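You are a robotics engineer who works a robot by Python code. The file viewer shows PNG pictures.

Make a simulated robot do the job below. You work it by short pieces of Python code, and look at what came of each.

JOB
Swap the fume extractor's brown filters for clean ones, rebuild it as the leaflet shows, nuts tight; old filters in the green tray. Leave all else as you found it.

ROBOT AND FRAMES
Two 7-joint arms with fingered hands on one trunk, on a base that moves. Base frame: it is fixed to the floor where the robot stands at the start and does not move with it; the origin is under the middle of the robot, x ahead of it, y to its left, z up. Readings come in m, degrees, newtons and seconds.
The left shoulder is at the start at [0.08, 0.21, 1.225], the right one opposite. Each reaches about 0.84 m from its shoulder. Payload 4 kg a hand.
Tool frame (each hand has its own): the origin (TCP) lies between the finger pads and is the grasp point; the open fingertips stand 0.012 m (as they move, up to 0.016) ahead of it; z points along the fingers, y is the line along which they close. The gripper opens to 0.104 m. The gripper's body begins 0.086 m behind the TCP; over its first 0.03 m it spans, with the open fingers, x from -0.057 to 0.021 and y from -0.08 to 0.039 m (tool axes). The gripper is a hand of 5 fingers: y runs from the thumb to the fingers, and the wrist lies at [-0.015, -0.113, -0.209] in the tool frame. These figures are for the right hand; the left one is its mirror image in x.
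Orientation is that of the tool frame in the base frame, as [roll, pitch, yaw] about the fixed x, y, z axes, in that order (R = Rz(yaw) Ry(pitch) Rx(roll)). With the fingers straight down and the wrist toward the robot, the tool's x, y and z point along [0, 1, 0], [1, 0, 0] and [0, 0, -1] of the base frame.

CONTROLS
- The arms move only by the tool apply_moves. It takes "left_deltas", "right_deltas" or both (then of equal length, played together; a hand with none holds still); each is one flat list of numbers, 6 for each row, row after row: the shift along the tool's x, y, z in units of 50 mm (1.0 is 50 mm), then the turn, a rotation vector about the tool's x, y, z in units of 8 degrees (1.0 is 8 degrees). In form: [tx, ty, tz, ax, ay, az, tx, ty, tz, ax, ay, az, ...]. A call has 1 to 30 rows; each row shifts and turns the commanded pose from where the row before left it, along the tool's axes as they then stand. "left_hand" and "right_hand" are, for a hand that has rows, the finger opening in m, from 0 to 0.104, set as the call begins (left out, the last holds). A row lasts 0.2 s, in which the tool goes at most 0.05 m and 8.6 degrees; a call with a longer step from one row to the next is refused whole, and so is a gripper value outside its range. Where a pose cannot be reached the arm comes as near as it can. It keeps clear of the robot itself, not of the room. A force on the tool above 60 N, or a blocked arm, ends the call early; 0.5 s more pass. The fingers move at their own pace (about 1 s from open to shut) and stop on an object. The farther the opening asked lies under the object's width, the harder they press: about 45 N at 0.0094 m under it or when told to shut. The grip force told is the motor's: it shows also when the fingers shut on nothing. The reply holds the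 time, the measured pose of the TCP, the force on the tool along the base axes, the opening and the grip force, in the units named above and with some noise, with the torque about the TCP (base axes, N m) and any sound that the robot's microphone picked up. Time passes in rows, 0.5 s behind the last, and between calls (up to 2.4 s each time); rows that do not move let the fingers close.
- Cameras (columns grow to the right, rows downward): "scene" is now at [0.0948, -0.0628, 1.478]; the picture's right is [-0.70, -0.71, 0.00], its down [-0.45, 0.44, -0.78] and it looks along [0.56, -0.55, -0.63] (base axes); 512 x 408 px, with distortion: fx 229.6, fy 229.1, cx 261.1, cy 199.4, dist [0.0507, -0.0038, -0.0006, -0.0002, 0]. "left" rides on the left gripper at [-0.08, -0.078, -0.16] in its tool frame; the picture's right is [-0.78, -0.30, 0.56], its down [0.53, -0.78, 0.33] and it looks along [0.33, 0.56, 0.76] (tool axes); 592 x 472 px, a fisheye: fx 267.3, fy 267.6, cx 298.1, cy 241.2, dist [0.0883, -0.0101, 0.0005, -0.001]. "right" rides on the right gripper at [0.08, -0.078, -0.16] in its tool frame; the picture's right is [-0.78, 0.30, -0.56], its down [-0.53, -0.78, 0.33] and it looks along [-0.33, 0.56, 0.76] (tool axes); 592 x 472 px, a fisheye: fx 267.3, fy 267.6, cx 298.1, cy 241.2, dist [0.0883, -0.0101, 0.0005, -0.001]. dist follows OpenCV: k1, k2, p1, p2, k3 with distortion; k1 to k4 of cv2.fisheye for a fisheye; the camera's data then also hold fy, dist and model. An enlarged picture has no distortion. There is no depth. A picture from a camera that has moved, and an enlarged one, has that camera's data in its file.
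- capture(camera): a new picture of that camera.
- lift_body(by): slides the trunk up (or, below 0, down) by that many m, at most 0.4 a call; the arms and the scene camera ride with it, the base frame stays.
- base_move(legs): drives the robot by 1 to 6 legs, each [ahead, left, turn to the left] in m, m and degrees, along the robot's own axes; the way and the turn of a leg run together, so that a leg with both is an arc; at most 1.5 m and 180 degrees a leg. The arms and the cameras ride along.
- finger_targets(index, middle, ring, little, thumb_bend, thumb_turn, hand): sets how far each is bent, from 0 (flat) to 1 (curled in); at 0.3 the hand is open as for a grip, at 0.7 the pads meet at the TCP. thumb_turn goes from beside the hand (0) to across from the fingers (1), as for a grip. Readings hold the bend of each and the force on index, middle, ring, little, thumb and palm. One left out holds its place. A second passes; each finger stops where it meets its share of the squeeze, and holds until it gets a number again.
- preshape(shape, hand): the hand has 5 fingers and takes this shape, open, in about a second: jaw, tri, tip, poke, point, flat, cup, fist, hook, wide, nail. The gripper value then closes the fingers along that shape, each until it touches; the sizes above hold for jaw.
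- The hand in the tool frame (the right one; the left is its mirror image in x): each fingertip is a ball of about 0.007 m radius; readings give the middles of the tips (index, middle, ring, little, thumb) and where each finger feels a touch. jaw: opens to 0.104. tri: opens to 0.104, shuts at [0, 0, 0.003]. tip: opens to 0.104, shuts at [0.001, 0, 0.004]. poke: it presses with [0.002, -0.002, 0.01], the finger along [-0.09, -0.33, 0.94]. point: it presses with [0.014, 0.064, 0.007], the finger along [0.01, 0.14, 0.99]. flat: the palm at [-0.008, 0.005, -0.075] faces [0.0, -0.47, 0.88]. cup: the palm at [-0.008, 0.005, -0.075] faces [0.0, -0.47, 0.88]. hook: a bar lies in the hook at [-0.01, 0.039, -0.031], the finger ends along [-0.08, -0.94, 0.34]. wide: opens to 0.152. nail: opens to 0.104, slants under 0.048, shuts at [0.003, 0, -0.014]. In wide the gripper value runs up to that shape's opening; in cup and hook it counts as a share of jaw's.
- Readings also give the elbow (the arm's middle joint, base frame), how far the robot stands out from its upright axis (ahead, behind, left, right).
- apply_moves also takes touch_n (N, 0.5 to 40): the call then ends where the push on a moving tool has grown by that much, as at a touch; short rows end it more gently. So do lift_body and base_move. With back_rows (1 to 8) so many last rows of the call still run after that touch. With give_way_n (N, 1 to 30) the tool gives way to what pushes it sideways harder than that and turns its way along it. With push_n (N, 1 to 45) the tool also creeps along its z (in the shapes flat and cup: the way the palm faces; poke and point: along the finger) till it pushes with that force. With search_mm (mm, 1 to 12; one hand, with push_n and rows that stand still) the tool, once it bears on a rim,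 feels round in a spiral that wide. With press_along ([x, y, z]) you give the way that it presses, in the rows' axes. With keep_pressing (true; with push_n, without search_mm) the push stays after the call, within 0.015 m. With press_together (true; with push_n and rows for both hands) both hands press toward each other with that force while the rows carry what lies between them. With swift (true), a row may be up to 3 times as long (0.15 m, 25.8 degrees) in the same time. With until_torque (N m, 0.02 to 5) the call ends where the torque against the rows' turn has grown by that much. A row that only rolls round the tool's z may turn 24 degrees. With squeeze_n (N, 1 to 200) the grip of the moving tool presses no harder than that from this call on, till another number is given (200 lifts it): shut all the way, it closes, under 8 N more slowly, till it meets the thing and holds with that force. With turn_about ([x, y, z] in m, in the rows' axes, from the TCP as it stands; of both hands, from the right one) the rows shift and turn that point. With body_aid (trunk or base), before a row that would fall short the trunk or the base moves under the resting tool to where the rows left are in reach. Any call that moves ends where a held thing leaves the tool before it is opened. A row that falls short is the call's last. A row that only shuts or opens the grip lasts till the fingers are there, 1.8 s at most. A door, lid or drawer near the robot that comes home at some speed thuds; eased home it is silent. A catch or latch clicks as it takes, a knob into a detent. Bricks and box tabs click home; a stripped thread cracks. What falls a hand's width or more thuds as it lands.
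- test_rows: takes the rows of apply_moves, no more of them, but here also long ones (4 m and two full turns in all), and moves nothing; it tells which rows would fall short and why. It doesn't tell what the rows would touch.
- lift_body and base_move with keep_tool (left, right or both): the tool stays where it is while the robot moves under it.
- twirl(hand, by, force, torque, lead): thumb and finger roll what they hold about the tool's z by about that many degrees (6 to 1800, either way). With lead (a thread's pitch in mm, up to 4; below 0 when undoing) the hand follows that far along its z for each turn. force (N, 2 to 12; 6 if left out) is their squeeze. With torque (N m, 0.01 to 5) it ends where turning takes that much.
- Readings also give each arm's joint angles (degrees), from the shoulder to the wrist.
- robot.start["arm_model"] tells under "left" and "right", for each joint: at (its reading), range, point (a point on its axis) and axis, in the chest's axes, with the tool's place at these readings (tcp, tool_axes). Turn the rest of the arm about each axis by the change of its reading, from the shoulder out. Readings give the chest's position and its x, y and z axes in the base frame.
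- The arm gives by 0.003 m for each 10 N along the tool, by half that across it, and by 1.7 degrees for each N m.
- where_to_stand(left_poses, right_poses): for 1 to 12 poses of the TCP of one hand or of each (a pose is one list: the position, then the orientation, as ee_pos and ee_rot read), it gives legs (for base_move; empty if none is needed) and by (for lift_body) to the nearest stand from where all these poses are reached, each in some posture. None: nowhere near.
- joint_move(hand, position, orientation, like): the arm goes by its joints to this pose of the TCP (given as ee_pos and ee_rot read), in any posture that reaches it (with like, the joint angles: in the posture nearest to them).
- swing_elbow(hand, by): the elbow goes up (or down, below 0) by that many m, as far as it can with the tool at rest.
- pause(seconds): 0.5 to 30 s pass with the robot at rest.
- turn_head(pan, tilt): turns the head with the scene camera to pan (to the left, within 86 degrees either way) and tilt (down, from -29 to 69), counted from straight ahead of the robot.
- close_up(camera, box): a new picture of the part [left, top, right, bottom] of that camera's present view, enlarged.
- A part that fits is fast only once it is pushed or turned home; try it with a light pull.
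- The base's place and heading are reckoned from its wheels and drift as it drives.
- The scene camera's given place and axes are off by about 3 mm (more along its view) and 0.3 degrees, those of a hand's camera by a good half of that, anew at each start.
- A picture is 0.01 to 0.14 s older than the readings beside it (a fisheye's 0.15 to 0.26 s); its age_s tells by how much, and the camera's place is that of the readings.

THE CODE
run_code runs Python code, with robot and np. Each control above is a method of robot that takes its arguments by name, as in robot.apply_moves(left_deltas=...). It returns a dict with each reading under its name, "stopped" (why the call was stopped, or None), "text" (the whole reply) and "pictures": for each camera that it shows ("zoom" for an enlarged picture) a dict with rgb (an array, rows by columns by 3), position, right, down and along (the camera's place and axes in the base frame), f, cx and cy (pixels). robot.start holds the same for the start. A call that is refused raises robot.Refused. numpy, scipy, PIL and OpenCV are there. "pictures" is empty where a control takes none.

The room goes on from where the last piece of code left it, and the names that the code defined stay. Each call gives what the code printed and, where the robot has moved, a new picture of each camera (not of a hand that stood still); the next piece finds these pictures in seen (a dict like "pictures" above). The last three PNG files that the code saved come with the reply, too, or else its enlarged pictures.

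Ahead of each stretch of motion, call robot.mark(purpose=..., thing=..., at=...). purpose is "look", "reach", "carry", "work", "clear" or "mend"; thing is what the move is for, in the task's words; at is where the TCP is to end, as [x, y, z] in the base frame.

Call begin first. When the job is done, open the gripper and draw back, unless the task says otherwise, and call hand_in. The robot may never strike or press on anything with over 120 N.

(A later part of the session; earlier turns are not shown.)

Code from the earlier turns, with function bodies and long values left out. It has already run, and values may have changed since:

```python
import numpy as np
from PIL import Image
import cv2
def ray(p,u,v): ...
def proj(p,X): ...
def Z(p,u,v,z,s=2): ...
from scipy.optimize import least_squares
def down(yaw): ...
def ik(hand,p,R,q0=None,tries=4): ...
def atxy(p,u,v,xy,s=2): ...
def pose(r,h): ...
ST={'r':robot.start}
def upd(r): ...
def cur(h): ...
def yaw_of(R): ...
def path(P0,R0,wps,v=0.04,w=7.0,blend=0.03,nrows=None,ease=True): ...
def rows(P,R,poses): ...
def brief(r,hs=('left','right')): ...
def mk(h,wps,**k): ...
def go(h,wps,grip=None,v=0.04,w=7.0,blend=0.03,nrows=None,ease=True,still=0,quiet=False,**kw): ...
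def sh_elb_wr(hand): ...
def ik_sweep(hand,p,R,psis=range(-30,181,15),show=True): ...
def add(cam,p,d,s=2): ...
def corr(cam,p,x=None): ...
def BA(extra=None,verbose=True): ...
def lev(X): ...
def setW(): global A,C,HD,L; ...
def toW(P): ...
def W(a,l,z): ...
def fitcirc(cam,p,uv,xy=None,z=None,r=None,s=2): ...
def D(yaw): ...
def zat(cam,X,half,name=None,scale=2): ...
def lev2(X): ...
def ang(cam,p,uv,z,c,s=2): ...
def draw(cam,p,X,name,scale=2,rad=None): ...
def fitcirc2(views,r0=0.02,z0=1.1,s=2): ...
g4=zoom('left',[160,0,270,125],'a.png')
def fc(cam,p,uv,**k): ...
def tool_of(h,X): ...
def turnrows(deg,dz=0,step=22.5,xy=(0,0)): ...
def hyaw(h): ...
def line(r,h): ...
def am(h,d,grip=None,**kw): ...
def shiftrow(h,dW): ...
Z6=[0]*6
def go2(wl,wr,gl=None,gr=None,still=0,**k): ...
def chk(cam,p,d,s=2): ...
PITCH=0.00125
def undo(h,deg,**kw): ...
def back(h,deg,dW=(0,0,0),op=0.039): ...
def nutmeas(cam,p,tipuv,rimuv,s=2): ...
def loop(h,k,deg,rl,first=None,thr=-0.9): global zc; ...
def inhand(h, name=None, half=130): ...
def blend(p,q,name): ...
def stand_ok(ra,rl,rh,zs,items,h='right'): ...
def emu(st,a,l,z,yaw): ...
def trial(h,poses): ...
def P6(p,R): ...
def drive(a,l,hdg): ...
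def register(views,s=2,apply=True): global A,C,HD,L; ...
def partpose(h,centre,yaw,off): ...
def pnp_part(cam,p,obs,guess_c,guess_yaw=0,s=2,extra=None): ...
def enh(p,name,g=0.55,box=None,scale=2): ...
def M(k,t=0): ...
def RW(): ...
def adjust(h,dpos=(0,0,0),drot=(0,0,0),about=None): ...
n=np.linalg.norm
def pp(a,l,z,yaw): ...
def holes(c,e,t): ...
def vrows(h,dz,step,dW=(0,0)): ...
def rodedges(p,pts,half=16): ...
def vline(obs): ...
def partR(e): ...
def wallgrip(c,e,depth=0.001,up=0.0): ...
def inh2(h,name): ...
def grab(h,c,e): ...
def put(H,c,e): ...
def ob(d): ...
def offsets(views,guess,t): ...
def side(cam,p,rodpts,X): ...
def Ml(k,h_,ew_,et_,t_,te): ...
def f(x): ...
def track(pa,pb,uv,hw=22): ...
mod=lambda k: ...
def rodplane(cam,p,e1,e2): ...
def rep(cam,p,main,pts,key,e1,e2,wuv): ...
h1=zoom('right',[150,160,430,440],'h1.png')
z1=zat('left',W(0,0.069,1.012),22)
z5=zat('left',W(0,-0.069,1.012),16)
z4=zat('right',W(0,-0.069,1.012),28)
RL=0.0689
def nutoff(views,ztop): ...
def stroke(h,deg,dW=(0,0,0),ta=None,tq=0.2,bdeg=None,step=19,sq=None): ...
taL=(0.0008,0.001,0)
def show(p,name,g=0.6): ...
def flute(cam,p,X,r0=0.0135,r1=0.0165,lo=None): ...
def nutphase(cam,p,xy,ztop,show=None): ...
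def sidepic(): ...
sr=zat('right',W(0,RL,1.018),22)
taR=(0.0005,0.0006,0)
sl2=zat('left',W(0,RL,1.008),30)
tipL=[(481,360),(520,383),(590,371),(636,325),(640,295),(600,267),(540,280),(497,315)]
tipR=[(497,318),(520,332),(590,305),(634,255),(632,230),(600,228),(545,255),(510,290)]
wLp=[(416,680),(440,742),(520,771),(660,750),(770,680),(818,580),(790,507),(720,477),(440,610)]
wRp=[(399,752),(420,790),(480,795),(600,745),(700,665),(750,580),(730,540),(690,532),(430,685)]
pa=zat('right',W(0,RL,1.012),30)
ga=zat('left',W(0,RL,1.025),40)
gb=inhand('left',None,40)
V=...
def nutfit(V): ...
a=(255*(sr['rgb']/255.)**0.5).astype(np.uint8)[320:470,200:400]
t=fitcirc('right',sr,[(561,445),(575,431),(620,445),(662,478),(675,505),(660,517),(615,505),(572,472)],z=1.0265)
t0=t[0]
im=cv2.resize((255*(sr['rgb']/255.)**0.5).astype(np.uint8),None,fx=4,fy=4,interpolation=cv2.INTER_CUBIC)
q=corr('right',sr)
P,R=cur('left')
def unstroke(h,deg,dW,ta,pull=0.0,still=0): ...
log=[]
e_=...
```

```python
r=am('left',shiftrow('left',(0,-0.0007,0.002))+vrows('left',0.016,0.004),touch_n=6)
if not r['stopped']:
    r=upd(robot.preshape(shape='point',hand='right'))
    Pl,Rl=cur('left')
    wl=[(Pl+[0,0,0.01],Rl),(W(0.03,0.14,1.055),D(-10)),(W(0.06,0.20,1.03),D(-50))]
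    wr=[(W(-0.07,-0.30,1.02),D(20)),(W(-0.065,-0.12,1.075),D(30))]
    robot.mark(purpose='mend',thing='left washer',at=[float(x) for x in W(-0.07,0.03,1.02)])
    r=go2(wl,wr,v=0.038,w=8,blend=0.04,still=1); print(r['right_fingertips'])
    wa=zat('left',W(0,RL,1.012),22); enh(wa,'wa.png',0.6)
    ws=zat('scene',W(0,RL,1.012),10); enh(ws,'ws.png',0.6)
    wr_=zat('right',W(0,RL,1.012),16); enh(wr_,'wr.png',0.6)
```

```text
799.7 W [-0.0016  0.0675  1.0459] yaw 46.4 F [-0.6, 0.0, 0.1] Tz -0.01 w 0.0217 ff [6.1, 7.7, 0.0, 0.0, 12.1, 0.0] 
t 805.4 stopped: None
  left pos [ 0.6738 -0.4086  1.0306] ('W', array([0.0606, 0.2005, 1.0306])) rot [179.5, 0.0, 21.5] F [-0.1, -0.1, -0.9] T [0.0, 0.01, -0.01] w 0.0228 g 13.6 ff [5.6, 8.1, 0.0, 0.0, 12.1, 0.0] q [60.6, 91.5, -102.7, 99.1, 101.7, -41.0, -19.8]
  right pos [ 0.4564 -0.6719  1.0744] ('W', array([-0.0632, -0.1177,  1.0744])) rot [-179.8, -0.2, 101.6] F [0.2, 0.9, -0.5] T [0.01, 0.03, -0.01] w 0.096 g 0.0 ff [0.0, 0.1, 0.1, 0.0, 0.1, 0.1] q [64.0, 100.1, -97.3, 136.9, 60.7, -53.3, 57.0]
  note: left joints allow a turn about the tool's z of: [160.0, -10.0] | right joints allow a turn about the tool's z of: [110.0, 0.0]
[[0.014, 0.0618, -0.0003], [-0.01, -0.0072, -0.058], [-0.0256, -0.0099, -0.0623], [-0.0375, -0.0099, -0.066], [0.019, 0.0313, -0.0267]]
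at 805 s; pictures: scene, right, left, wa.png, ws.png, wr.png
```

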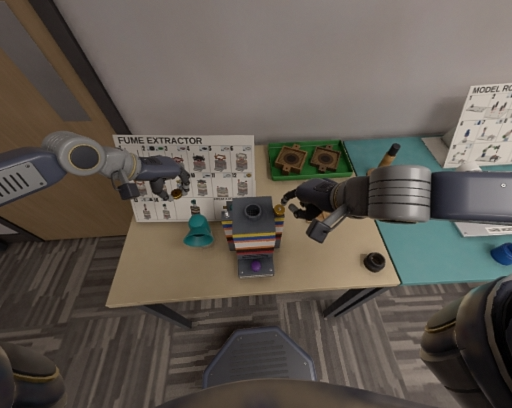

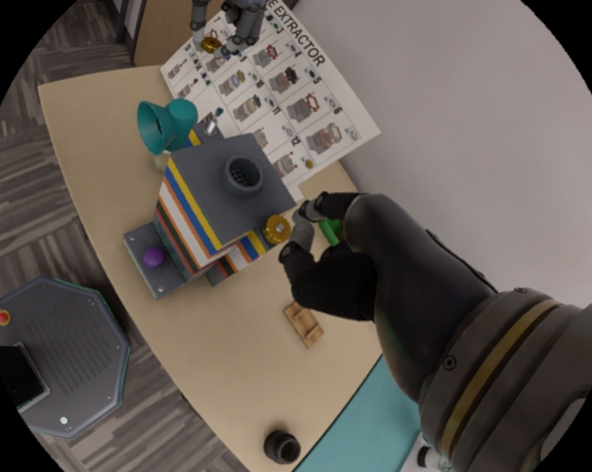

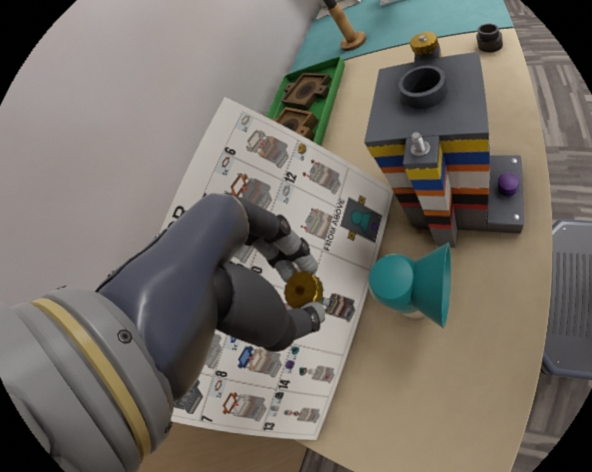

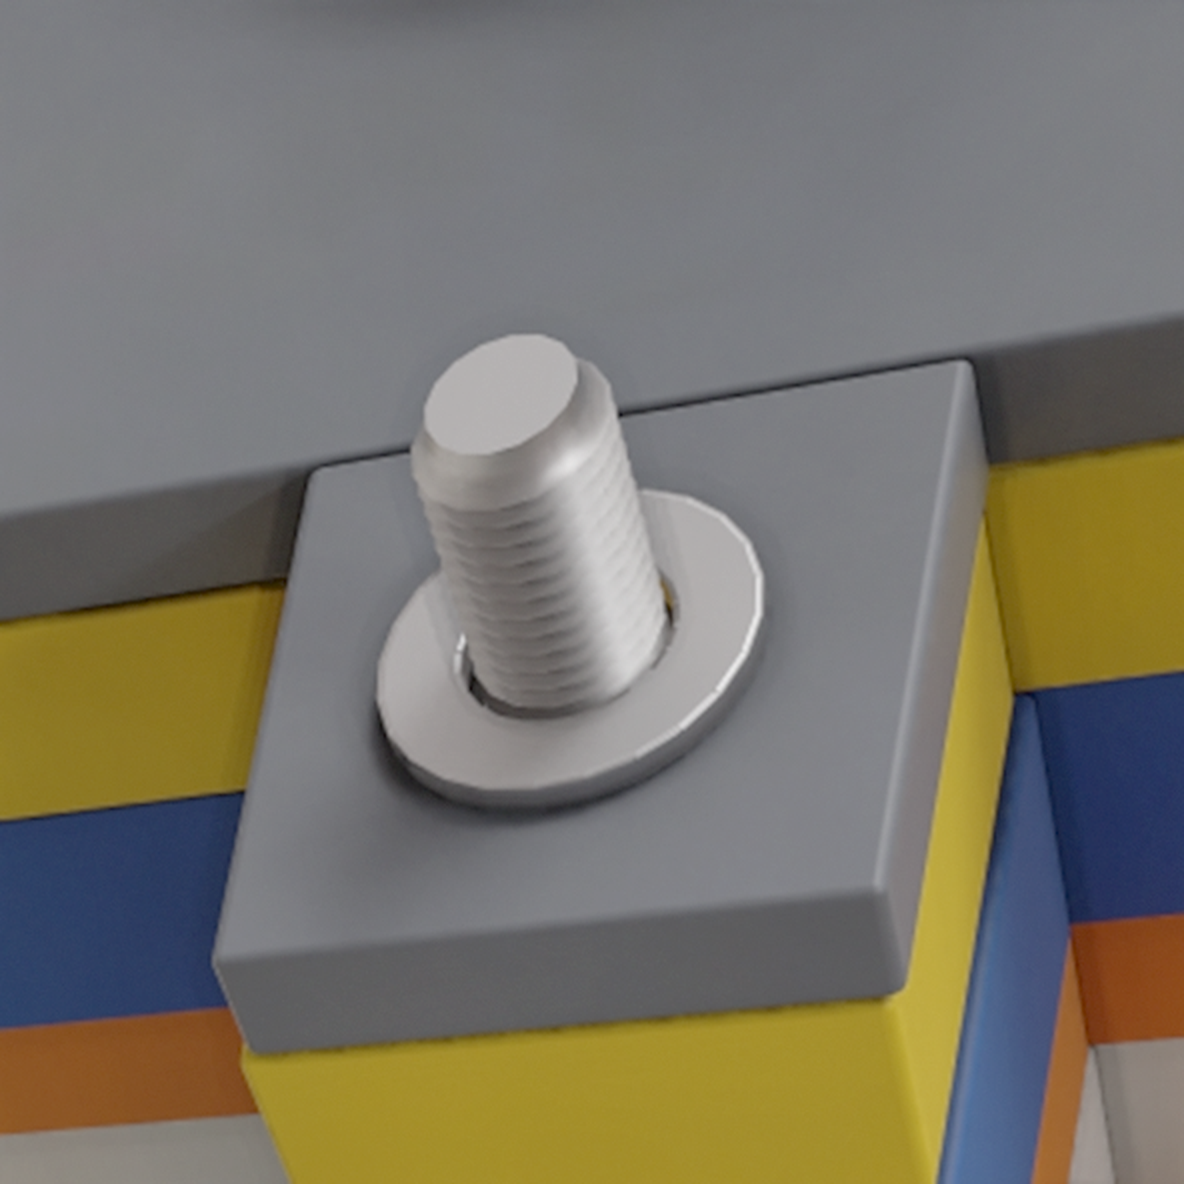

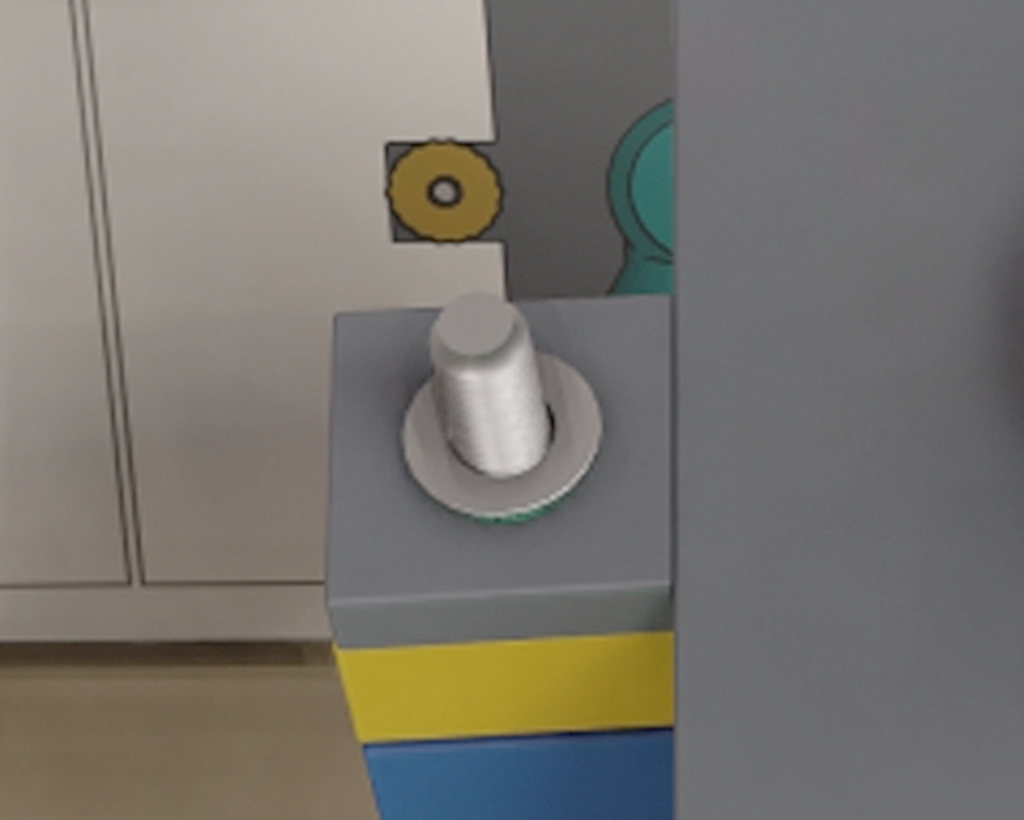

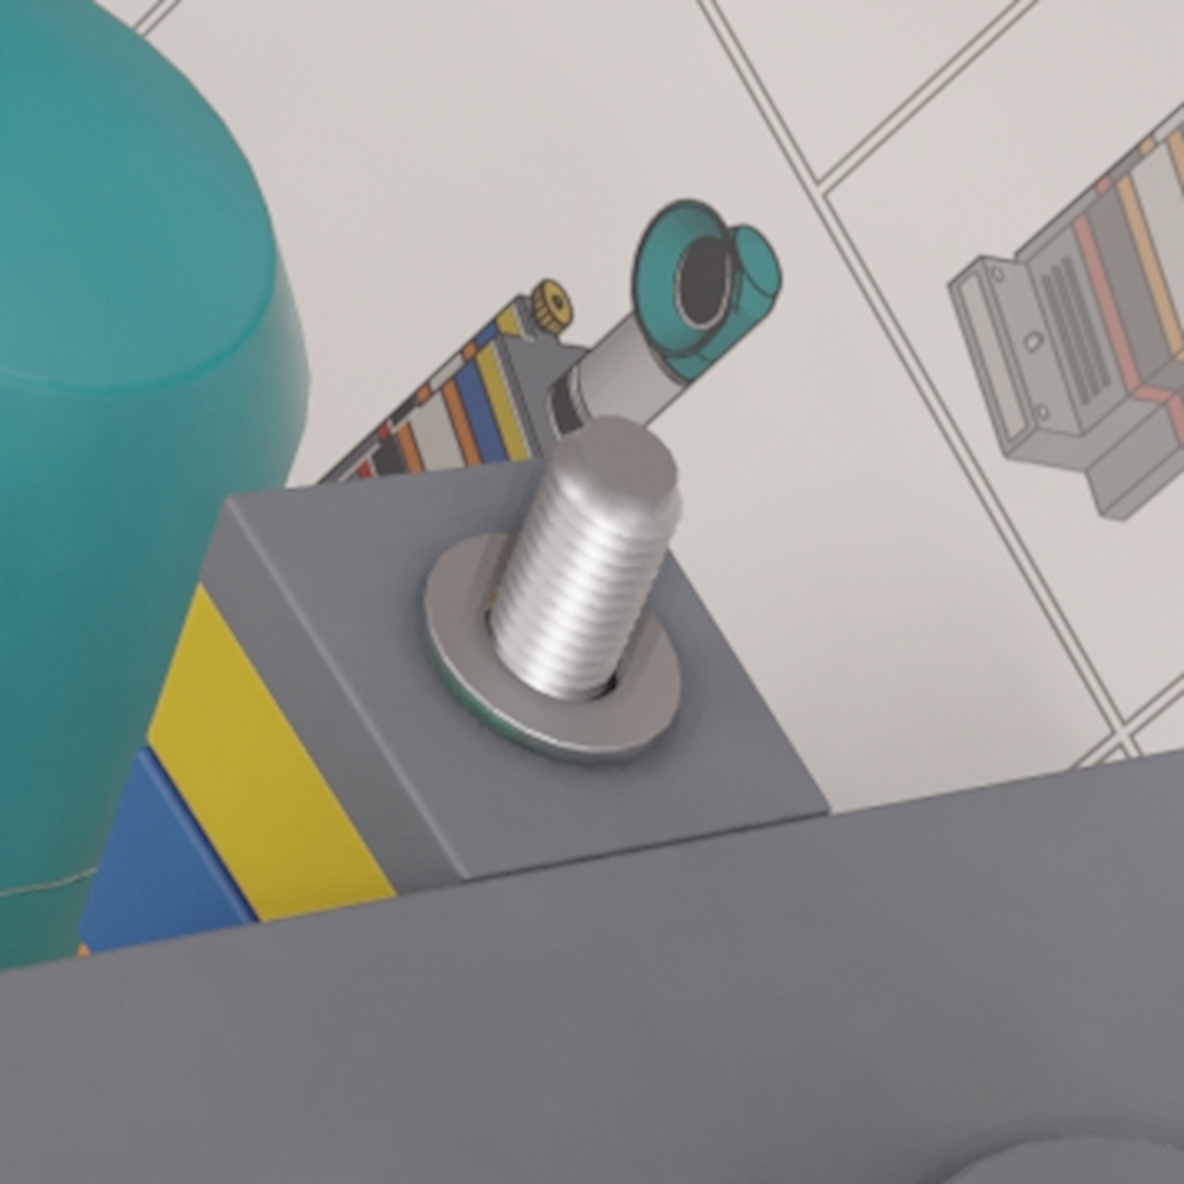

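```python
Vw=[('left',wa,[(425,412),(440,372),(490,340),(545,337),(577,372),(560,418),(505,452),(450,450)],[(378,690),(390,735),(440,775),(500,790),(570,783),(640,757),(715,695),(755,635),(762,580),(735,523),(690,496),(650,490),(390,635),(420,590)]),
('right',wr_,[(577,445),(590,423),(620,417),(655,432),(677,465),(665,494),(630,499),(595,480)],[(425,600),(432,565),(460,540),(495,533),(440,650),(485,705),(545,742),(600,752),(650,740),(678,705),(678,665),(660,625)]),
('scene',ws,[(439,325),(450,302),(477,292),(505,301),(516,324),(504,346),(477,355),(450,347)],[(403,435),(415,395),(415,472),(450,505),(495,515),(545,503),(585,470),(601,425),(590,385),(560,358)])]
def washfit(V,r0=0.008):
    D_=[]
    for cam,p,tp,rim in V:
        t=fitcirc(cam,p,tp,z=1.0265)[0]; q=corr(cam,p)
        D_.append((t[:3],[ray(q,(u+.5)/2-.5,(v+.5)/2-.5) for u,v in rim]))
    def f(x):
        Rm=partR((x[3],x[4],0)); out=[]
        for k,(t,rs) in enumerate(D_):
            c=t+RW()@np.array([x[0],x[1],-x[2]])
            for o,d in rs:
                o2=Rm.T@(o-c); d2=Rm.T@d; X=o2-d2*o2[2]/d2[2]; out.append(n(X[:2])-x[5])
        return np.array(out)*1000
    s_=least_squares(f,[0,0,0.017,0,0,r0],x_scale=[1e-3]*3+[1,1,1e-3])
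    print('offset a,l, below tip',np.round(s_.x[:3]*1000,2),'tilt',np.round(s_.x[3:5],2),'r',round(s_.x[5]*1000,2),'rms',np.round(s_.fun.std(),3))
washfit(Vw)
ears=[('left',wa,Vw[0][2],[(877,890),(217,960),(314,468),(963,362)]),('right',wr_,Vw[1][2],[(232,497),(468,879),(829,812)]),('scene',ws,Vw[2][2],[(329,602),(336,315),(671,583),(671,295)])]
for cam,p,tp,e in ears:
    t=fitcirc(cam,p,tp,z=1.0265)[0]
    print(cam,[np.round((toW(Z(corr(cam,p),u,v,1.0265-0.019))-toW(t[:3]))[:2]*1000,1) for u,v in e])
```

```text
offset a,l, below tip [ 0.22  0.01 16.58] tilt [0.39 0.38] r 7.98 rms 0.094
left [array([-13.9,  13.5]), array([13.6, 13.8]), array([ 13.9, -13.7]), array([-13.7, -13.9])]
right [array([-13. ,  14.3]), array([-13.1, -13.3]), array([ 13.9, -13.1])]
scene [array([-13.7,  13.8]), array([13.6, 14.3]), array([-13.5, -13.6]), array([ 13.9, -13.3])]
at 805 s; pictures: none, as the robot has not moved
```

```python
def earfit(E):
    D_=[]
    for cam,p,tp,pts in E:
        t=fitcirc(cam,p,tp,z=1.0265)[0]; q=corr(cam,p)
        D_+=[(t[:3],ray(q,(u+.5)/2-.5,(v+.5)/2-.5),np.array(s)) for s,(u,v) in pts]
    def f(x):
        Rm=partR((0,0,x[3]))
        return np.concatenate([np.cross(t+RW()@np.array([x[0],x[1],-x[2]])+Rm@np.r_[s*x[4],0]-o,d) for t,(o,d),s in D_])*1000
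    s_=least_squares(f,[0,0,0.019,0,0.0137],x_scale=[1e-3]*3+[1,1e-3]); print('ear offset, below tip',np.round(s_.x[:3]*1000,2),'yaw',round(s_.x[3],2),'half',round(s_.x[4]*1000,2),'rms',round(s_.fun.std(),3))
earfit([('left',wa,Vw[0][2],[((-1,1),(877,890)),((1,1),(217,960)),((1,-1),(314,468)),((-1,-1),(963,362))]),
 ('right',wr_,Vw[1][2],[((-1,1),(232,497)),((-1,-1),(468,879)),((1,-1),(829,812))]),
 ('scene',ws,Vw[2][2],[((-1,1),(329,602)),((1,1),(336,315)),((-1,-1),(671,583)),((1,-1),(671,295))])])
def overlay(cam,p,tp,circs,box,name):
    t0=fitcirc(cam,p,tp,z=1.0265)[0]; q=corr(cam,p)
    im=cv2.resize((255*(p['rgb']/255.)**0.5).astype(np.uint8),None,fx=4,fy=4,interpolation=cv2.INTER_CUBIC)
    for (da,dl,dz,rad,col) in circs:
        X=np.array([np.r_[t0[:2]+da*A+dl*L+rad*np.array([np.cos(u),np.sin(u)]),1.0265+dz] for u in np.radians(np.arange(0,360,8))])
        for u,v in (proj(q,X)+.5)*4-.5: cv2.circle(im,(int(u),int(v)),2,col,-1)
    Image.fromarray(im[box[1]*2:box[3]*2,box[0]*2:box[2]*2]).save(name)
cs=[(0.0002,0,-0.01658,0.008,(255,0,0)),(0.0002,0,-0.01818,0.008,(255,0,255)),(0.0002,0,-0.019,0.008,(0,255,0))]
overlay('left',wa,Vw[0][2],cs,(300,420,850,900),'c1.png')
overlay('right',wr_,Vw[1][2],cs,(350,480,760,830),'c2.png')
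```

```text
ear offset, below tip [-0.12  0.25 18.53] yaw 0.52 half 13.66 rms 0.11
at 805 s; pictures: c1.png, c2.png
```

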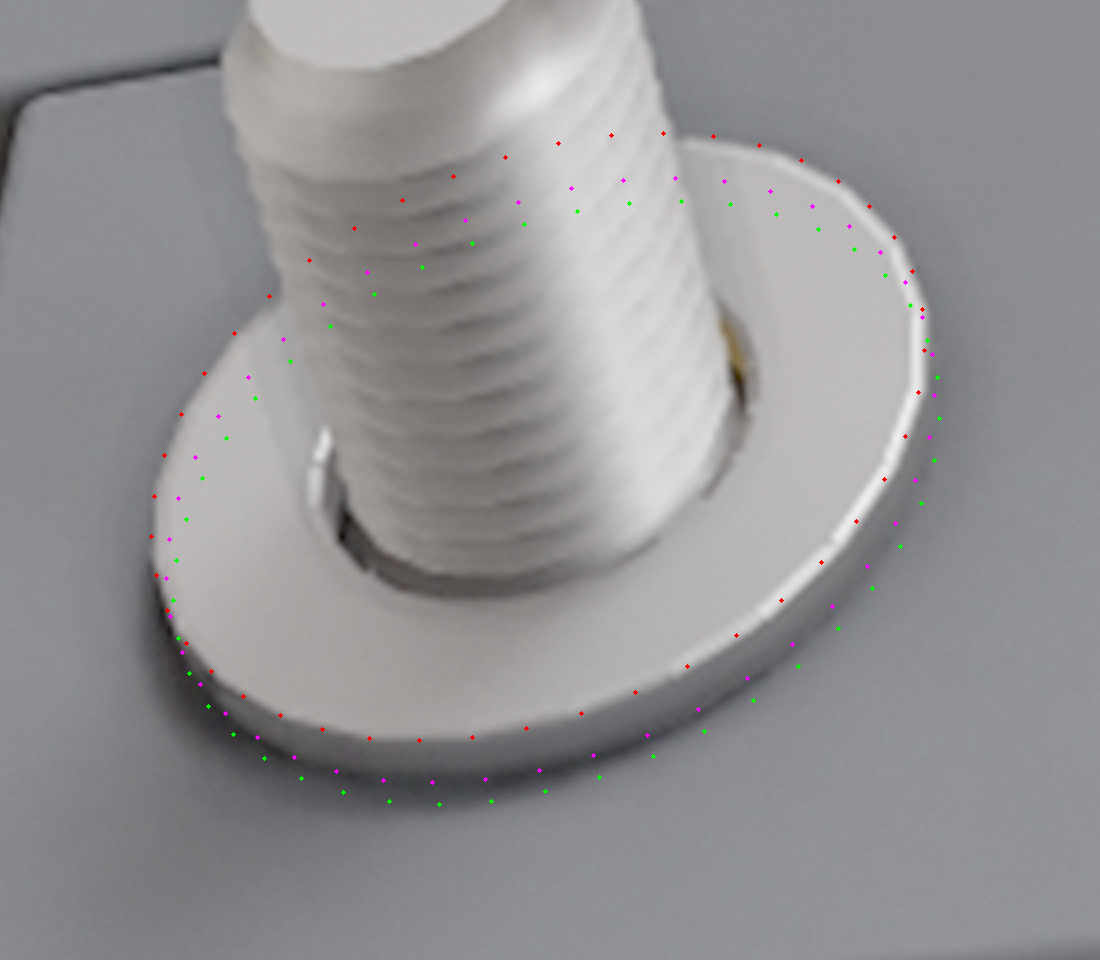

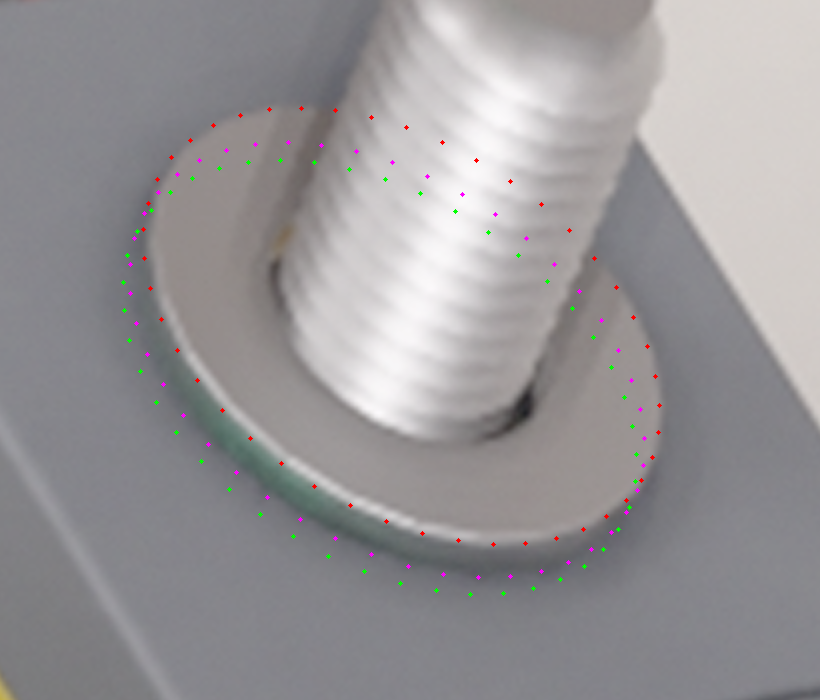

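```python
tip4=[(726,580),(738,533),(775,508),(808,530),(823,582),(808,635),(775,657),(740,630)]
w4=[(386,510),(386,580),(405,660),(445,725),(510,755),(565,738),(615,680),(575,403),(620,470)]
washfit([('left',z5,tipR,wRp),('right',z4,tip4,w4)])
earfit([('left',z5,tipR,[((-1,-1),(903,380)),((1,-1),(309,660)),((-1,1),(848,745)),((1,1),(244,1005))]),('right',z4,tip4,[((-1,1),(174,553)),((-1,-1),(500,1037))])])
# left washer as it was clamped, one view: height for several sideways offsets
tipS=[(561,445),(575,431),(620,445),(662,478),(675,505),(660,517),(615,505),(572,472)]
ws_=[((150+1200)/3+0,0)]
rimS=[((u/6+200)*2,(v/6+320)*2) for u,v in [(150,212),(215,312),(300,408),(400,490),(500,556),(600,608),(700,642),(800,660)]]
t=fitcirc('right',sr,tipS,z=1.0265)[0]; q=corr('right',sr); rs=[ray(q,(u+.5)/2-.5,(v+.5)/2-.5) for u,v in rimS]
for dl in (-0.0005,0,0.0005):
    f=lambda x:[(n((o+d*(1.0265-x[1]-o[2])/d[2])[:2]-t[:2]-x[0]*A-dl*L)-0.008)*1000 for o,d in rs]
    s_=least_squares(f,[0,0.017],x_scale=1e-3); print('dl',dl,np.round(s_.x*1000,2),np.round(s_.fun,2))
washfit([('left',z1,tipL,wLp)]*1+[('right',h1,[(430,217),(435,207),(446,204),(455,211),(456,222),(448,230),(437,228)],[(374,245),(380,225),(398,214),(378,265),(395,280),(415,283),(435,274),(444,255)])])
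```

```text
offset a,l, below tip [ 0.51 -0.29 17.55] tilt [-0.14  0.64] r 8.02 rms 0.074
ear offset, below tip [ 0.82 -0.81 19.41] yaw 0.97 half 13.73 rms 0.067
dl -0.0005 [-0.84 16.03] [-0.13 -0.1   0.08  0.09  0.09  0.07 -0.08 -0.15]
dl 0 [-0.76 16.32] [-0.13 -0.1   0.08  0.08  0.09  0.07 -0.08 -0.15]
dl 0.0005 [-0.69 16.61] [-0.12 -0.09  0.07  0.08  0.08  0.07 -0.08 -0.14]
offset a,l, below tip [-0.5   0.05 17.14] tilt [ 0.03 -4.02] r 8.11 rms 0.166
at 805 s; pictures: none, as the robot has not moved
```

```python
robot.mark(purpose='mend',thing='right brass nut (slacken to level the lid)',at=[float(x) for x in W(0,-RL,1.0225)])
r=upd(robot.preshape(shape='tri',hand='right'))
wr=[(W(-0.012,-0.075,1.066),D(-25)),(W(0.0,-0.0695,1.048),D(-40)),(W(0.0,-0.0695,1.0225),D(-40))]
print(trial('right',wr))
r=go('right',wr[:2],grip=0.042,v=0.02,w=8,blend=0.015,quiet=True); line(r,'right')
r=go('right',wr[2:],v=0.009,quiet=True,touch_n=6); line(r,'right')
if not r['stopped']:
    r=am('right',Z6*2+turnrows(-60,-0.0002,step=12)+turnrows(-158,-0.00055,step=19),0.0,squeeze_n=14,turn_about=list(taR))
    gr1=inhand('right',None,40); enh(gr1,'gr.png',0.6)
    wa2=zat('left',W(0,RL,1.012),22); enh(wa2,'wa.png',0.6)
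    ws2=zat('scene',W(0,RL,1.012),10); enh(ws2,'ws.png',0.6)
```

```text
every row is in reach
right 
809.0 W [-0.0021 -0.0695  1.048 ] yaw -39.6 F [0.3, 0.3, -0.3] Tz -0.03 w 0.0421 ff [0.0, 0.1, 0.0, 0.1, 0.1, 0.1] 
810.6 W [-0.0001 -0.069   1.0235] yaw -40.2 F [0.1, 1.6, 0.4] Tz 0.02 w 0.0421 ff [0.0, 0.1, 0.0, 0.0, 0.0, 0.0] 
815.9 W [ 0.0018 -0.072   1.0245] yaw 177.7 F [-9.3, -1.8, 0.8] Tz -0.01 w 0.0204 ff [10.2, 9.1, 0.0, 0.0, 10.6, 0.1]
at 816 s; pictures: scene, right, gr.png, wa.png, ws.png
```

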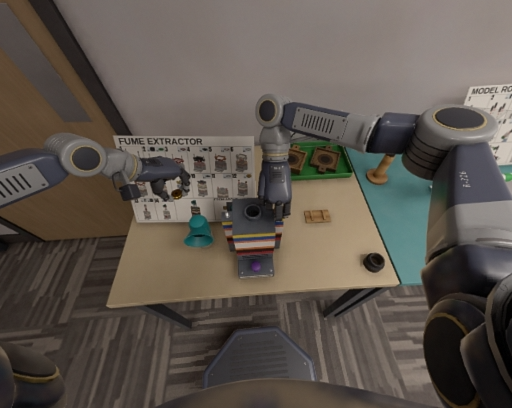

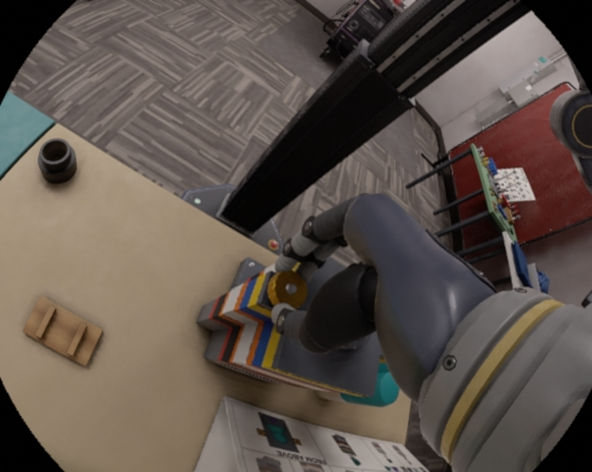

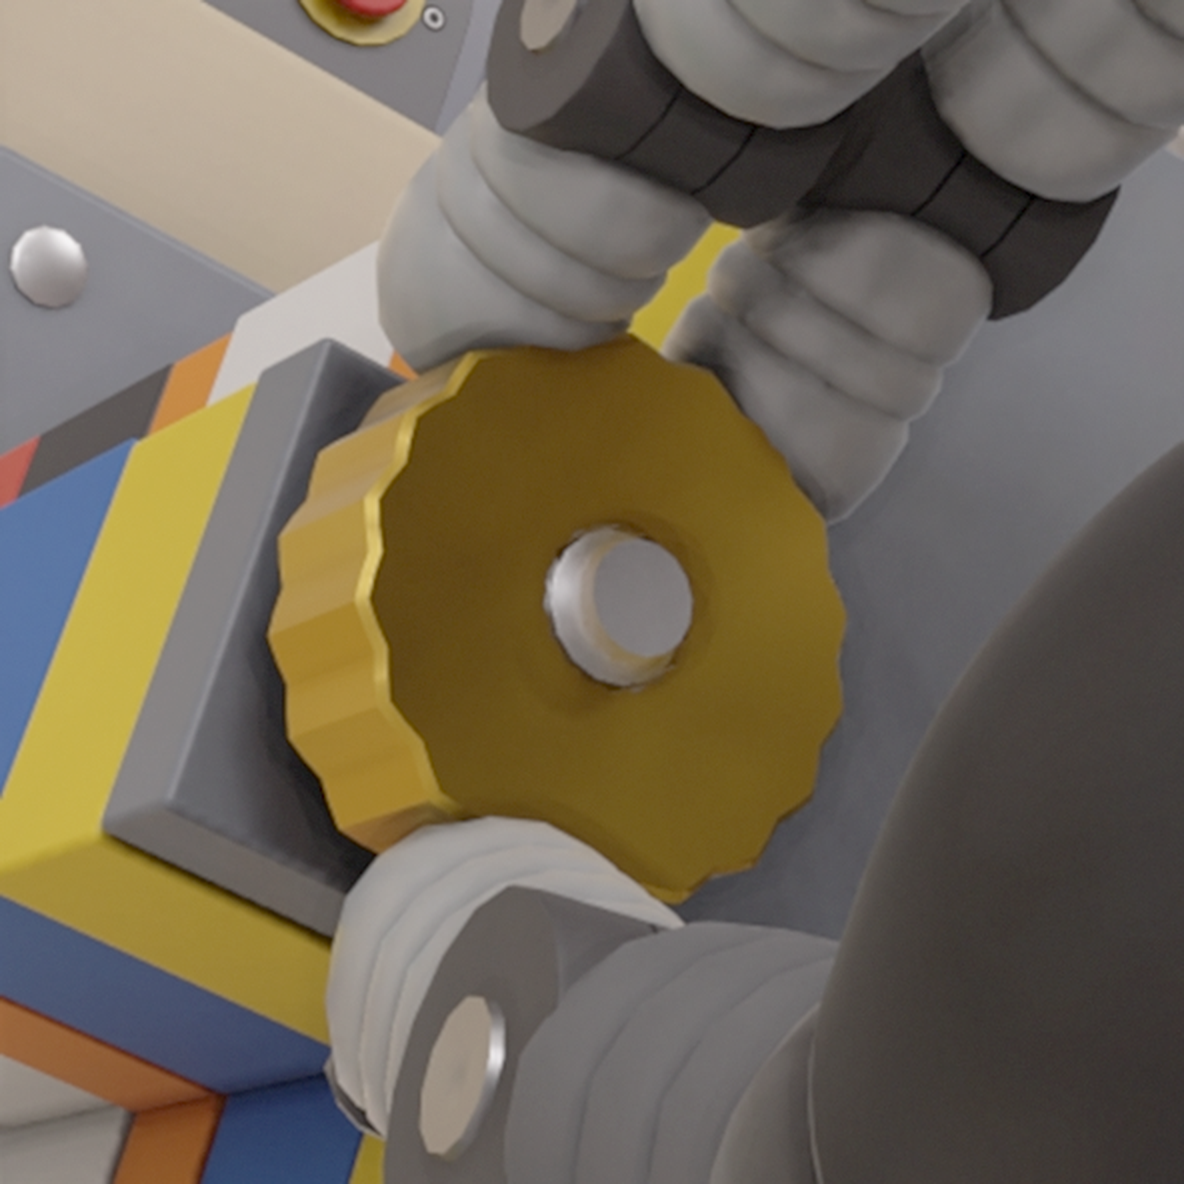

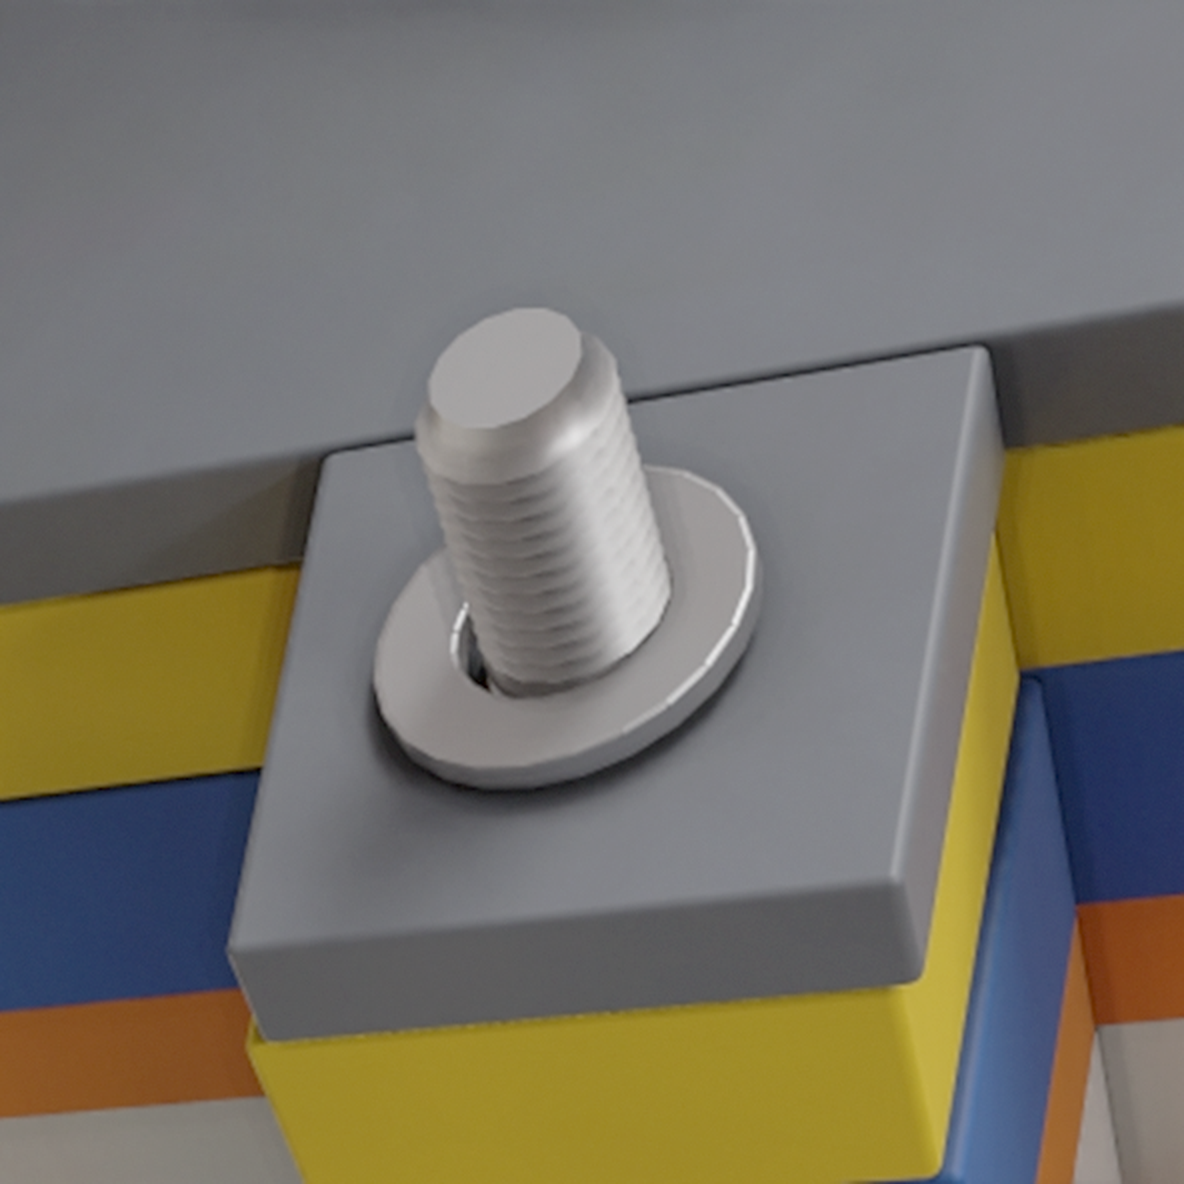

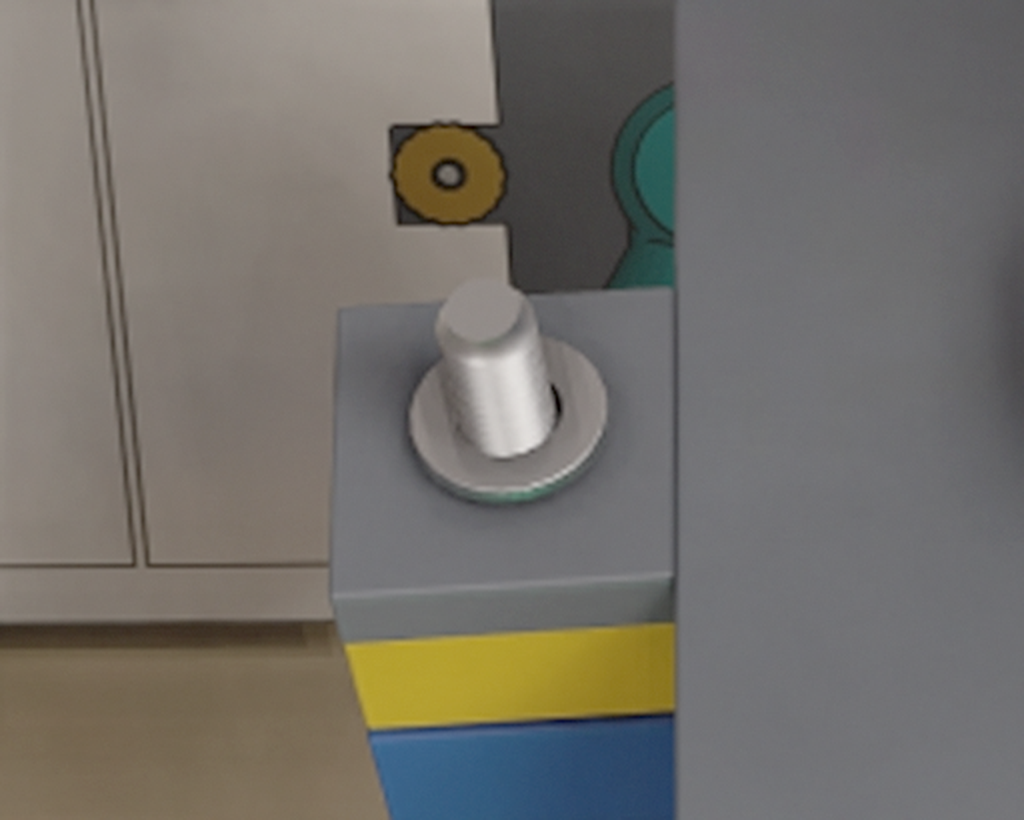

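```python
tp1=[(429,386),(444,346),(494,314),(549,311),(581,346),(564,392),(509,426),(454,424)]
tp2=[(445,313),(456,290),(483,280),(511,289),(522,312),(510,334),(483,343),(456,335)]
washfit([('left',wa2,tp1,[(374,672),(385,715),(425,757),(480,769),(550,762),(625,730),(700,672),(742,615),(754,560),(735,505),(690,473),(650,466),(390,615),(420,570)]),
 ('scene',ws2,tp2,[(409,420),(420,382),(420,455),(455,485),(500,493),(550,480),(590,447),(607,405),(595,365),(565,342)])])
earfit([('left',wa2,tp1,[((-1,1),(895,880)),((1,1),(231,949)),((1,-1),(328,455)),((-1,-1),(980,348))]),('scene',ws2,tp2,[((-1,1),(332,597)),((1,1),(339,310)),((-1,-1),(673,574)),((1,-1),(673,288))])])
nutmeas('right',gr1,[(594,595),(606,552),(640,536),(676,552),(693,600),(680,642),(645,658),(608,640)],[(470,353),(407,407),(368,498),(360,598),(378,706),(432,797),(685,900),(755,863),(808,798),(840,718),(845,625),(826,530),(632,335)])
```

```text
offset a,l, below tip [ 0.67  0.07 16.67] tilt [0.08 4.97] r 8.0 rms 0.116
ear offset, below tip [-0.55  0.61 19.11] yaw 0.71 half 13.74 rms 0.067
tipW [-0.0004 -0.0706  1.0259] protrusion mm 3.03 r 14.84 res 0.19
at 816 s; pictures: none, as the robot has not moved
```

```python
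TIP=np.array([0.014,0.0618,-0.0003])
Rp=partR((0,15,0))@RW().T@D(95)
def tippose(a,l,z): return (W(a,l,z)-Rp@TIP,Rp)
print(toW(tippose(0.0135,RL,1.0145)[0]))
P,R=cur('right')
wp=[(P+[0,0,0.04],R),(W(0.03,-0.03,1.075),D(130)),tippose(0.018,RL-0.003,1.055),tippose(0.0145,RL,1.030)]
print(trial('right',wp+[tippose(0.012,RL,1.013)]))
robot.mark(purpose='clear',thing='right brass nut',at=[float(x) for x in P+[0,0,0.04]])
r=am('right',Z6+shiftrow('right',(-0.001,0.001,0.002))+vrows('right',0.036,0.012),0.042)
robot.mark(purpose='mend',thing='left washer',at=[float(x) for x in tippose(0.012,RL,1.0145)[0]])
r=upd(robot.preshape(shape='point',hand='right'))
r=go('right',wp[1:],v=0.025,w=8,blend=0.02,still=1)
def tipW(h='right'):
    P,R=cur(h); return toW(P+R@np.array(ST['r'][h+'_fingertips'][0]))
print(tipW())
wa2=zat('left',W(0.005,RL,1.018),30); enh(wa2,'wa.png',0.6)
ws2=zat('scene',W(0.005,RL,1.018),16); enh(ws2,'ws.png',0.6)
wr2=zat('right',W(0.005,RL,1.018),30); enh(wr2,'wr.png',0.6)
```

```text
[0.0321 0.0086 1.0092]
every row is in reach
right 
818.7 W [ 0.0027 -0.0685  1.0625] yaw 177.7 F [0.1, 0.6, 0.3] Tz -0.05 w 0.0432 ff [0.0, 0.0, 0.0, 0.1, 0.0, 0.1] 
t 824.2 stopped: None
  right pos [ 0.5865 -0.5819  1.0256] ('W', array([0.0321, 0.0086, 1.0256])) rot [178.5, -14.8, 167.1] F [0.0, 0.6, 0.5] T [-0.02, 0.04, -0.05] w 0.0959 g 0.0 ff [0.0, 0.0, 0.0, 0.1, 0.0, 0.1] q [24.8, 85.5, -98.8, 72.0, 128.4, -65.7, -53.5]
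  note: right joints allow a turn about the tool's z of: [50.0, -70.0]
[0.0135 0.0707 1.0296]
at 824 s; pictures: scene, right, wa.png, ws.png, wr.png
```

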